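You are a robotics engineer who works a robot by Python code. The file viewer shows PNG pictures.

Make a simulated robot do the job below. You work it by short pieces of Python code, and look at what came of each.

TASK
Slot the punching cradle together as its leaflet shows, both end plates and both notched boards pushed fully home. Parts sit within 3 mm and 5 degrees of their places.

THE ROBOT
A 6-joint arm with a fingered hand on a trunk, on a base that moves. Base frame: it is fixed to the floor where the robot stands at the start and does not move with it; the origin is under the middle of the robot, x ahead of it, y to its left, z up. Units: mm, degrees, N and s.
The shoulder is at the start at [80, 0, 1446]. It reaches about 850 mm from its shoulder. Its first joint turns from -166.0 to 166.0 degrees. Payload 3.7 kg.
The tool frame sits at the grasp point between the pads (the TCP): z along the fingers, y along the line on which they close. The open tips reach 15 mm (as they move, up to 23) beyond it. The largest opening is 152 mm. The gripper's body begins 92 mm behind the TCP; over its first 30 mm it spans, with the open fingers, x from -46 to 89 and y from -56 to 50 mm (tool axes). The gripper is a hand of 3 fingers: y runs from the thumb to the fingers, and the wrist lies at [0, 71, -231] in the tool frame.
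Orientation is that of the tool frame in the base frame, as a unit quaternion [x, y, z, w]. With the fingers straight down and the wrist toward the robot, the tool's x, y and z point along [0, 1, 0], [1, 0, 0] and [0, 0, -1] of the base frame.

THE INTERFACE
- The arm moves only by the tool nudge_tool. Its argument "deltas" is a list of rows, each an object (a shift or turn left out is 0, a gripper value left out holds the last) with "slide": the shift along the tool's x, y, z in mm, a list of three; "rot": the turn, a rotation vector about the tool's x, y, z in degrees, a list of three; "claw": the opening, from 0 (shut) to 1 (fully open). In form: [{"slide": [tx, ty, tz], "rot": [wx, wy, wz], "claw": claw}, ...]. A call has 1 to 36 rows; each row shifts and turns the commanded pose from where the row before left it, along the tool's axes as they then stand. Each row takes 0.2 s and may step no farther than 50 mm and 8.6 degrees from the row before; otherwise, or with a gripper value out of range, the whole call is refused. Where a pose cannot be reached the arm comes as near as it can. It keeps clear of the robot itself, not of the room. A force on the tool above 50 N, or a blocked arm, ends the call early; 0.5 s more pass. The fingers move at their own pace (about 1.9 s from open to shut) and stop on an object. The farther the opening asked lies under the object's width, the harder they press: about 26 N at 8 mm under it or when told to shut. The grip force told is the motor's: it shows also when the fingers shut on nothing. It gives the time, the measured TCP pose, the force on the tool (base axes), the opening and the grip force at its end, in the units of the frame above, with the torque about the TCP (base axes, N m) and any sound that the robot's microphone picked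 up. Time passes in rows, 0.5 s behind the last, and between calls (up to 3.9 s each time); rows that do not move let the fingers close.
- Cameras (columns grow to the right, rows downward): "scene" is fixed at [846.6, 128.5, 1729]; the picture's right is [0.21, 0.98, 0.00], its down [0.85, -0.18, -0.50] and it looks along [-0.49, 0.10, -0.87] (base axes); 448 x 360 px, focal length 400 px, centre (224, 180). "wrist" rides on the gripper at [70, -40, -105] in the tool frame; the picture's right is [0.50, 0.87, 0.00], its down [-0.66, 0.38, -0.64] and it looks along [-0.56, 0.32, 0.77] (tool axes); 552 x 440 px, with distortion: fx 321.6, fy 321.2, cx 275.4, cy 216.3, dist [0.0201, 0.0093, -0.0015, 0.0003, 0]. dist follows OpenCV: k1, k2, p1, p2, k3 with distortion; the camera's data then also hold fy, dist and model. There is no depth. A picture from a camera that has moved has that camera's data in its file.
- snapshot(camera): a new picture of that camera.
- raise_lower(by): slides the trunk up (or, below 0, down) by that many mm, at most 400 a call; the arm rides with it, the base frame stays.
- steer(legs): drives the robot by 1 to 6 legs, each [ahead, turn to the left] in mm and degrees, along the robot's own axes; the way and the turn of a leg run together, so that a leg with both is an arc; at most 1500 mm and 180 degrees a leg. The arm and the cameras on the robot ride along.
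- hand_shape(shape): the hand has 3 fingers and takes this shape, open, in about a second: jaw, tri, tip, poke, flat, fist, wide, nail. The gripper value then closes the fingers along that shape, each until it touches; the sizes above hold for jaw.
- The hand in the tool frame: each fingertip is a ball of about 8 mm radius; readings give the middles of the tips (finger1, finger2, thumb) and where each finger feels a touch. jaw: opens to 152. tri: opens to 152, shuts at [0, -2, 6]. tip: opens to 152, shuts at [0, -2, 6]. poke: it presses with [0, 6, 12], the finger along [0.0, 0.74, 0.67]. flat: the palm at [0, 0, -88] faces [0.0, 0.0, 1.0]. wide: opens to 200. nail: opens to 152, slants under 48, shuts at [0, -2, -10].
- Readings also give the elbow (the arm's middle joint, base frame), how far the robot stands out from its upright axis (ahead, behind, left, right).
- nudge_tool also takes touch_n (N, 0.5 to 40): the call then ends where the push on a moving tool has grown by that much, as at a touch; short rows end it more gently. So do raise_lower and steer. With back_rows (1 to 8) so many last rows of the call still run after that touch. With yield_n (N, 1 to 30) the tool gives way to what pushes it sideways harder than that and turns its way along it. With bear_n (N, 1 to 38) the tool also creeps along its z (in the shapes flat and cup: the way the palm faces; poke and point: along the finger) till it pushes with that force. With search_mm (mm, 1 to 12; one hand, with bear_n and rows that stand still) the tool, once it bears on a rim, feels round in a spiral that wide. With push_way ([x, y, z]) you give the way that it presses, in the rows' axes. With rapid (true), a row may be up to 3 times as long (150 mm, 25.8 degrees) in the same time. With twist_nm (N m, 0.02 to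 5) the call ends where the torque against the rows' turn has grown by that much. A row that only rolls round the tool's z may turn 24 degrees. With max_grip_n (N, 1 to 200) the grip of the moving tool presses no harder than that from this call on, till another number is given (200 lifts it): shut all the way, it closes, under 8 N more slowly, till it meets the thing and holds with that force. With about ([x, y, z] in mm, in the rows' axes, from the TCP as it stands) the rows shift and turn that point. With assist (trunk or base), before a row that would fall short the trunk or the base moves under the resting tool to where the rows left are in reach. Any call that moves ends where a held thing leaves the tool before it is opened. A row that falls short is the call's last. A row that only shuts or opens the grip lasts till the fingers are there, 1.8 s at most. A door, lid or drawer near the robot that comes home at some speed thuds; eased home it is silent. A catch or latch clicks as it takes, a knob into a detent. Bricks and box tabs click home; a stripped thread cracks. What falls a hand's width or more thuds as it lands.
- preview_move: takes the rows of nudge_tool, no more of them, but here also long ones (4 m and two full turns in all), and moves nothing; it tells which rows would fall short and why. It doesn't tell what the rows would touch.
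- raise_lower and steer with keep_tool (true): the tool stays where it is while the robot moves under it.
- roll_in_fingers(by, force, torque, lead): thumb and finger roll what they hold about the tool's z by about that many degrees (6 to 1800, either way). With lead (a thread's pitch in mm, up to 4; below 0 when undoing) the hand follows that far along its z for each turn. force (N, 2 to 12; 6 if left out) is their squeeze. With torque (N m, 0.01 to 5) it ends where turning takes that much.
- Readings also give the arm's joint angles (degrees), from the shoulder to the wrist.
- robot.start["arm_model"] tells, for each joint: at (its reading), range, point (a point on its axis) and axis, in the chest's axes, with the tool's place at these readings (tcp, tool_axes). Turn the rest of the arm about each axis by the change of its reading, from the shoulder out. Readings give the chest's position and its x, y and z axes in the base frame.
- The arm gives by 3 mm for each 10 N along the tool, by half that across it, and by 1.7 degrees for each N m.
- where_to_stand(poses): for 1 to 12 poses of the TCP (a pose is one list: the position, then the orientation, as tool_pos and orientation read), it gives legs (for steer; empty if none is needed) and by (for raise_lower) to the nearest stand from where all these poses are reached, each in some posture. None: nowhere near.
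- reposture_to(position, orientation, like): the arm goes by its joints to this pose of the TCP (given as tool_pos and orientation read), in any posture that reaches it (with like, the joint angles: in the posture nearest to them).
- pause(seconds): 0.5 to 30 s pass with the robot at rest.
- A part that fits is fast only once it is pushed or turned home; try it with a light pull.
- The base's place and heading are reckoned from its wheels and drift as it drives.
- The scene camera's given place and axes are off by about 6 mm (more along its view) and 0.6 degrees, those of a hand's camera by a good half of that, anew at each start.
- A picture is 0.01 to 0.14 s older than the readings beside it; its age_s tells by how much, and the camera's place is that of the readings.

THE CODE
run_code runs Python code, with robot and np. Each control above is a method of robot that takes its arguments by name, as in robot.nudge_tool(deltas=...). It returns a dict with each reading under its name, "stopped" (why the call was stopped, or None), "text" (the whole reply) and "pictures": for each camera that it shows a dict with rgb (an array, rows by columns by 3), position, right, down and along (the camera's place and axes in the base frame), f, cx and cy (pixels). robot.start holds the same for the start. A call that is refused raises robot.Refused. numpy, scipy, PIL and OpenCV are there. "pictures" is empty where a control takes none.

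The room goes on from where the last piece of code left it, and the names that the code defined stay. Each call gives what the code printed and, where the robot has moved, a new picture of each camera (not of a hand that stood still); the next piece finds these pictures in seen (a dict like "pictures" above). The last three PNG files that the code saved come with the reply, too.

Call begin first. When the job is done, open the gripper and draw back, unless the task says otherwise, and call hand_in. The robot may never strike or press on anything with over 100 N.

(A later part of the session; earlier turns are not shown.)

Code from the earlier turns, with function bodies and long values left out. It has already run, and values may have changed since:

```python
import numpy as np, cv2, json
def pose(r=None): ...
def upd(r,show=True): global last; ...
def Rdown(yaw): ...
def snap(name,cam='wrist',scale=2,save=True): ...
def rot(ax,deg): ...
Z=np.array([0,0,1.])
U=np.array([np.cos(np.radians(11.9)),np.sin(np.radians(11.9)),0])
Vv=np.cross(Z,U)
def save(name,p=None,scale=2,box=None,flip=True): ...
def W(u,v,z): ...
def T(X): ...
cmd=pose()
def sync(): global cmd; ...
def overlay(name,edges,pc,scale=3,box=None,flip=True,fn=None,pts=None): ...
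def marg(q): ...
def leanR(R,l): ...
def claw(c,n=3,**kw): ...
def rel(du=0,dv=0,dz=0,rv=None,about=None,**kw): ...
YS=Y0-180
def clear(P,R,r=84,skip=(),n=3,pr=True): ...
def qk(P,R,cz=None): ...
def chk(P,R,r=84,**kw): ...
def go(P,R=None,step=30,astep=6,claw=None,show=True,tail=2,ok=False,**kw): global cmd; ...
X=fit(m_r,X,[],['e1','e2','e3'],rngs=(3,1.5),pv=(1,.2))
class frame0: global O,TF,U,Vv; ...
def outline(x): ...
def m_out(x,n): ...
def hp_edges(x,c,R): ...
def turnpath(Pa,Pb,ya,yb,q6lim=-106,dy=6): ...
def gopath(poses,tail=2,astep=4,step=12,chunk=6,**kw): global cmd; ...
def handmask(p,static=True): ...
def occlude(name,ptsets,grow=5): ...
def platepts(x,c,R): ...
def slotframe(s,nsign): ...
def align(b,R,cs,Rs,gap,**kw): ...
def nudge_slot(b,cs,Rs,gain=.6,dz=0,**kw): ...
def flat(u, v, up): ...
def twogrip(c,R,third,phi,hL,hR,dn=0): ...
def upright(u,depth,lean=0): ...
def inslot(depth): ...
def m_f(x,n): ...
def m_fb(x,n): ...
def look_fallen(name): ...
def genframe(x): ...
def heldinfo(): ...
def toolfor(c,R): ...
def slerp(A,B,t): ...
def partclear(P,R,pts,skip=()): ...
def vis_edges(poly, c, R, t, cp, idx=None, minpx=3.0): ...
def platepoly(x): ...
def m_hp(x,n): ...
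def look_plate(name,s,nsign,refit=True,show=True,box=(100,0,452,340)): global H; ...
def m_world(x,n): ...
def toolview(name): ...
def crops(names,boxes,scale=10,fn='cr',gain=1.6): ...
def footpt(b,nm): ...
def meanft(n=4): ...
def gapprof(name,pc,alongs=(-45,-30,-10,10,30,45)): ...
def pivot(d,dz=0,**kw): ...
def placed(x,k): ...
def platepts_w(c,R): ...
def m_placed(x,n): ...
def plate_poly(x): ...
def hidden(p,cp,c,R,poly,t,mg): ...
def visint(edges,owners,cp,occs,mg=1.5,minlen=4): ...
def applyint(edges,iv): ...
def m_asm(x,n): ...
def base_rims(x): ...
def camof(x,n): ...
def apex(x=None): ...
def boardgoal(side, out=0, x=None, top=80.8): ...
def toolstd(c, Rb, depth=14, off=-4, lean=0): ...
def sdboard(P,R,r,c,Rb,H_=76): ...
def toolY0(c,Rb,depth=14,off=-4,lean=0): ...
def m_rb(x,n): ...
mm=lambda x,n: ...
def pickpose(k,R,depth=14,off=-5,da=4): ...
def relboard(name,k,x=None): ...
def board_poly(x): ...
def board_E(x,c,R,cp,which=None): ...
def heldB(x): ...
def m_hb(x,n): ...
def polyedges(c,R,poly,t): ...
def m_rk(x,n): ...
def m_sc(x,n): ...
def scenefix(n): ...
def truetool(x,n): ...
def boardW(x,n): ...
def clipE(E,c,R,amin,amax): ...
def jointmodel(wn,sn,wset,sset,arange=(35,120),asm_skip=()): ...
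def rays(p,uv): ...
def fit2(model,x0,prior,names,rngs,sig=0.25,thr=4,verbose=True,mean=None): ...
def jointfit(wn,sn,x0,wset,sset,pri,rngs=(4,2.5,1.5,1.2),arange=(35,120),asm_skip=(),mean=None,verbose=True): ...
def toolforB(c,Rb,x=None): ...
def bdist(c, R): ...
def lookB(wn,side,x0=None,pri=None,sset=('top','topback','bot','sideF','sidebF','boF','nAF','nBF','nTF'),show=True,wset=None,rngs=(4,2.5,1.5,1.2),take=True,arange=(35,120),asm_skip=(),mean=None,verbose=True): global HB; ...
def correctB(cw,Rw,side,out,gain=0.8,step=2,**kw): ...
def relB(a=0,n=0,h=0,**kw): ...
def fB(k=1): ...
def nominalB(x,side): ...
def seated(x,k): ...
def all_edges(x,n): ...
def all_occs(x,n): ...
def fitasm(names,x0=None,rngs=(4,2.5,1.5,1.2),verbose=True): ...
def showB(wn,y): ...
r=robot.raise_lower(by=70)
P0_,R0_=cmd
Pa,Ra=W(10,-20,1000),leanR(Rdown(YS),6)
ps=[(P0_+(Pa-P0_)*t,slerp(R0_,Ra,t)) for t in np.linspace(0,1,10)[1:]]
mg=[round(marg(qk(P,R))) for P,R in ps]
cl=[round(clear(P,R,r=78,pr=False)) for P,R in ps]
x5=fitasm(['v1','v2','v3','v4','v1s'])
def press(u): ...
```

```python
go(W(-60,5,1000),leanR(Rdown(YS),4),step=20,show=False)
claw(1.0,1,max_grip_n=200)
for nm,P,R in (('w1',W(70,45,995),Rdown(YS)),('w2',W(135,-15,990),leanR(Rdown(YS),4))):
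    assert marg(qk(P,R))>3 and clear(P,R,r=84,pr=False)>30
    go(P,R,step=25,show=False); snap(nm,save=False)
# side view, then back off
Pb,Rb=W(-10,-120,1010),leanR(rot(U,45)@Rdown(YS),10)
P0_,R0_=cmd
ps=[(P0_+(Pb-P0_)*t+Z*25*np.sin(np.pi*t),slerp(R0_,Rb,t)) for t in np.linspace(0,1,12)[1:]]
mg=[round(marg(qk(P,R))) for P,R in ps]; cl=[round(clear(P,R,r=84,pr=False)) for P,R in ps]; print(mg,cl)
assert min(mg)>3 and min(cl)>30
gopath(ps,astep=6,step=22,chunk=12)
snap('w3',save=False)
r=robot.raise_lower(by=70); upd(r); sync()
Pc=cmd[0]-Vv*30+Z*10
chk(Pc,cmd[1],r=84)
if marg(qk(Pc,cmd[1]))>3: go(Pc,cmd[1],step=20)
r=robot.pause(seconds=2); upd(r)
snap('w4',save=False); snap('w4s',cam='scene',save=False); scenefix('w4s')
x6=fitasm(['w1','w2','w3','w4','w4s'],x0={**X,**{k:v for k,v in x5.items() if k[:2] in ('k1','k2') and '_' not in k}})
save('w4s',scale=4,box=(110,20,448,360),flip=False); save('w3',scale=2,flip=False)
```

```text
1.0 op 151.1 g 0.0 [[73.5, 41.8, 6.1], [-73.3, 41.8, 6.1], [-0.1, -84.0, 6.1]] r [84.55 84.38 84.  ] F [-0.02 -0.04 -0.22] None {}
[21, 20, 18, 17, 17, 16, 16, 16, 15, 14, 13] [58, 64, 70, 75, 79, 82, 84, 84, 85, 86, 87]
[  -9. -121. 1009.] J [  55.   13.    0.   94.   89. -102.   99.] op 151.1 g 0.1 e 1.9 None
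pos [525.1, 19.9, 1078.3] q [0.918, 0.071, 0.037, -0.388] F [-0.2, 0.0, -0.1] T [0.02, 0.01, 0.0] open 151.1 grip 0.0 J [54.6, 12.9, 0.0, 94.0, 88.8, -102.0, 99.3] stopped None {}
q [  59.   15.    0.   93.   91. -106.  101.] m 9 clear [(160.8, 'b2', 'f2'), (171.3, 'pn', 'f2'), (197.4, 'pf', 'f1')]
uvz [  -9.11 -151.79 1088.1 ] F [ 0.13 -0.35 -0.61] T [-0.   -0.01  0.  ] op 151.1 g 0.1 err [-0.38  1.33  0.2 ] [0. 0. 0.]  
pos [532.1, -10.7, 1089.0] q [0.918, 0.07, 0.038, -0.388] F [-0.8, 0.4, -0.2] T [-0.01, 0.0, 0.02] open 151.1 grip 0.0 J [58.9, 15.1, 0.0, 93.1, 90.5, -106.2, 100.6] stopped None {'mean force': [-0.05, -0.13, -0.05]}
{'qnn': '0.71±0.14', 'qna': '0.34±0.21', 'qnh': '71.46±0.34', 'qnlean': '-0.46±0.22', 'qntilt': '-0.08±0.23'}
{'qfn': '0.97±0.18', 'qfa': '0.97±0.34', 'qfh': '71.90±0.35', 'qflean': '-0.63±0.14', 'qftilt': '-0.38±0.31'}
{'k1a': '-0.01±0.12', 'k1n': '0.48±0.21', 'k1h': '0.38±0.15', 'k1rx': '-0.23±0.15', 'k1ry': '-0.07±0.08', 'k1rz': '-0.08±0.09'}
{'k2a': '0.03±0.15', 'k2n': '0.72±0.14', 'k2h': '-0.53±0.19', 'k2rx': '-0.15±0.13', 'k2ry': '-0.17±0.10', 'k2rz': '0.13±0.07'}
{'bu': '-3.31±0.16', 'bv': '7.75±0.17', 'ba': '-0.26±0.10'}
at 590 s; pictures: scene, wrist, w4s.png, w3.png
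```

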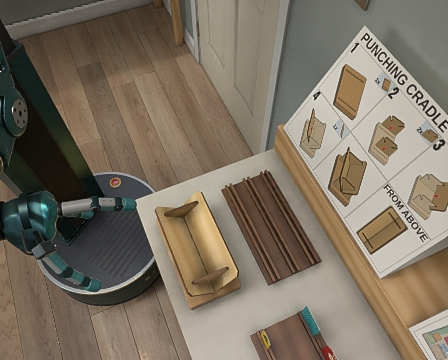

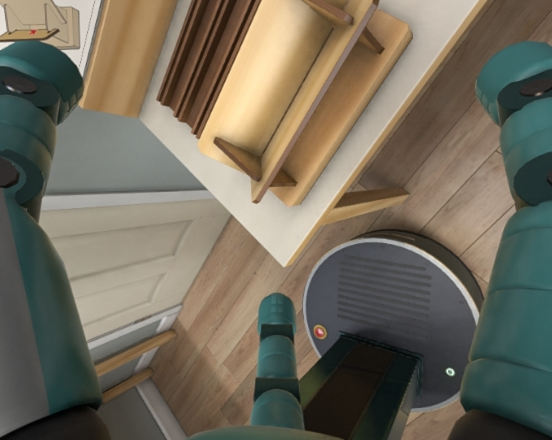

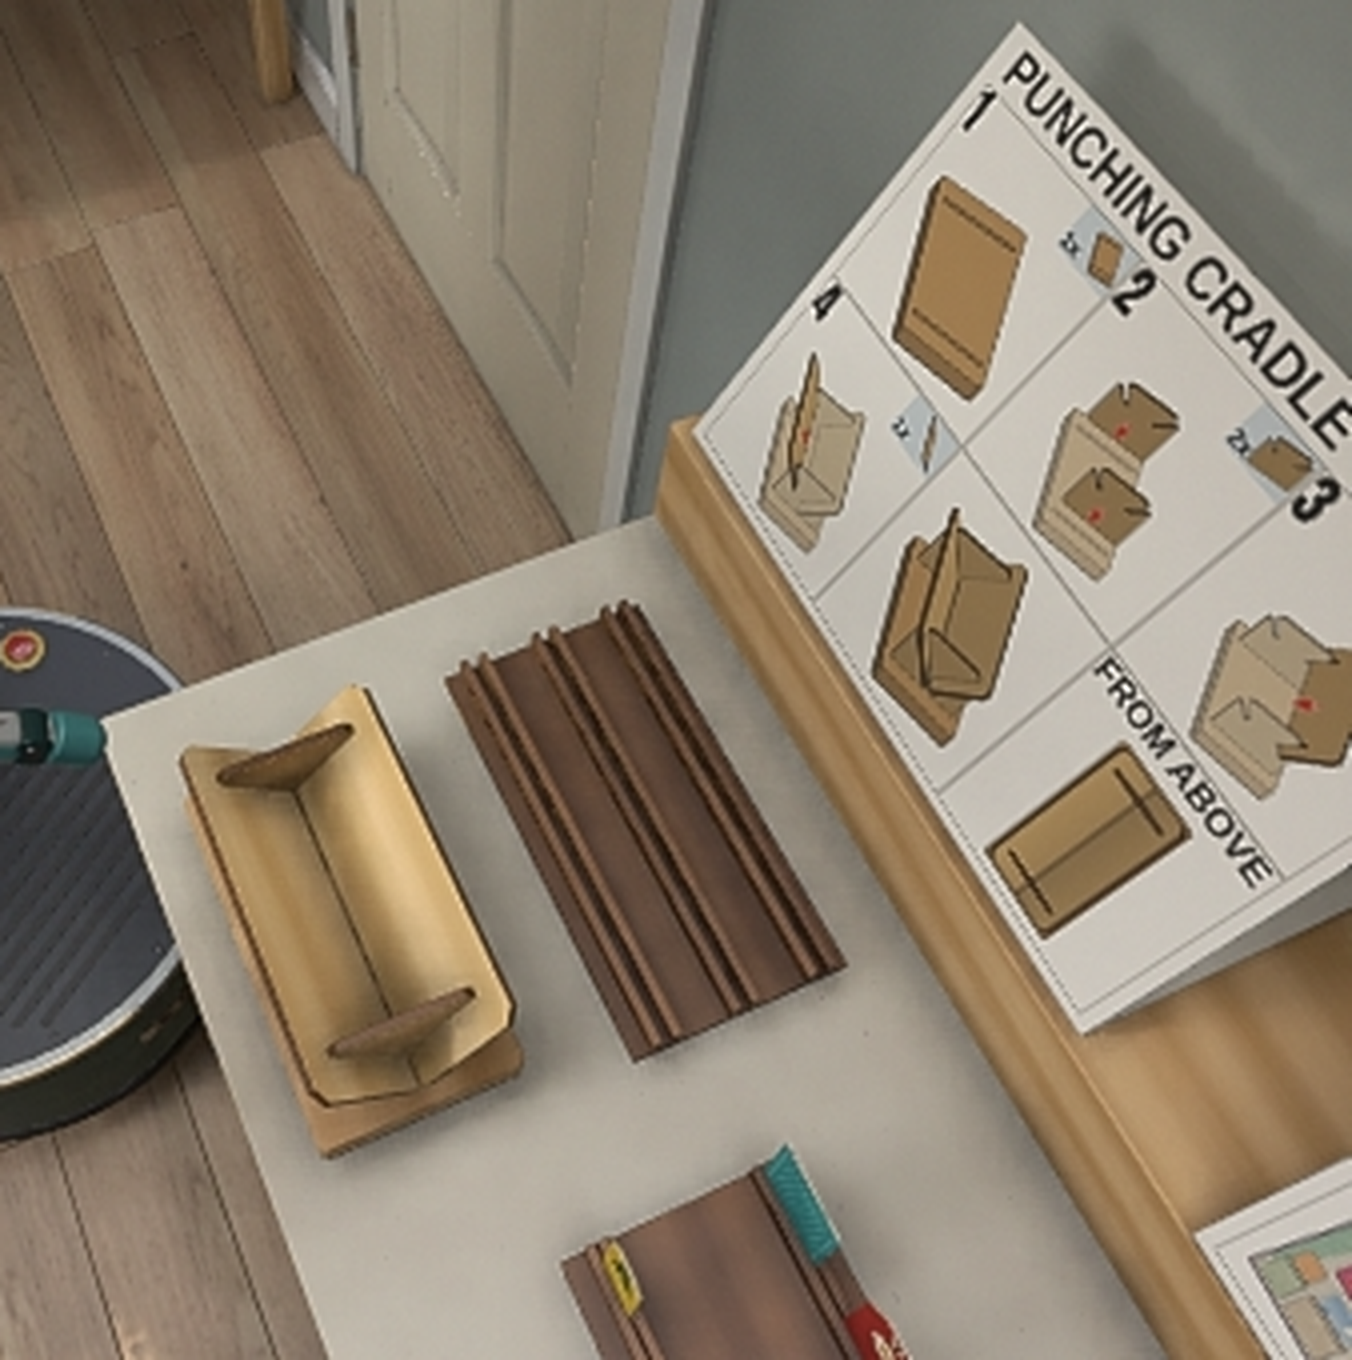

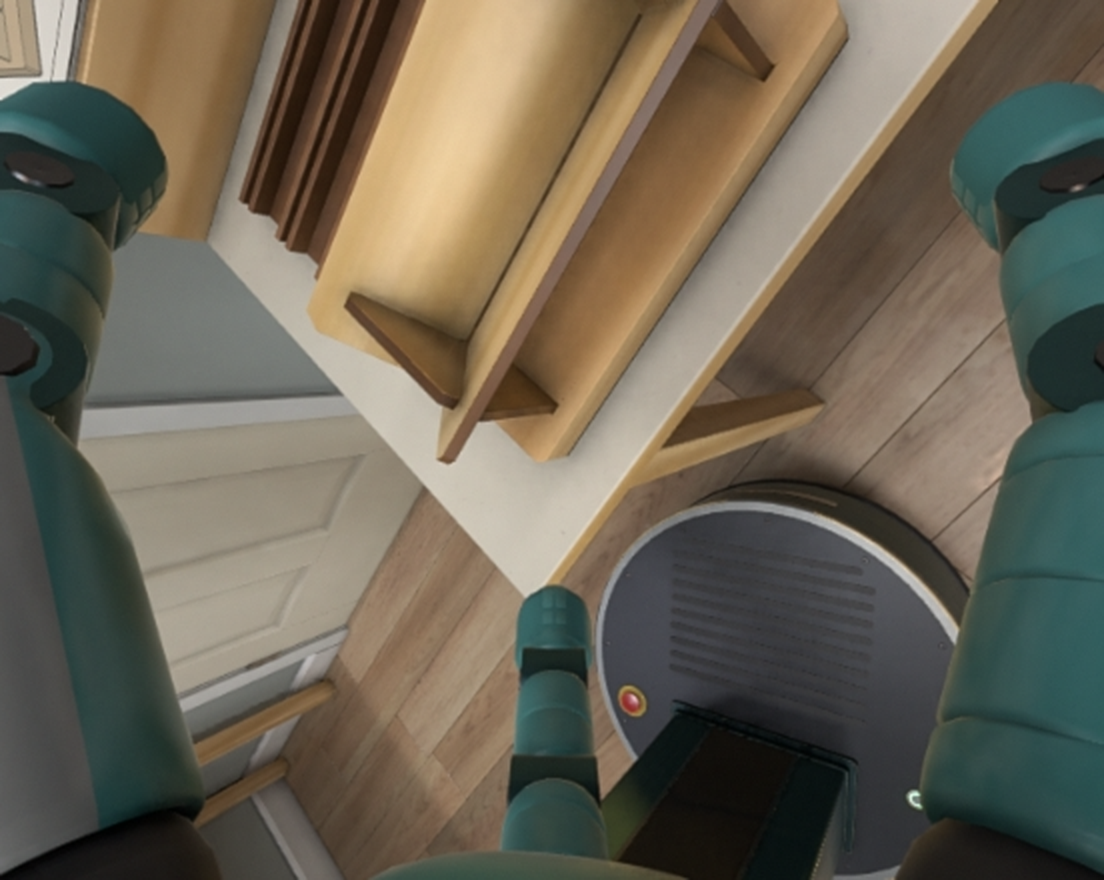

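Request:
hand_in()

```text
Handed in.
```

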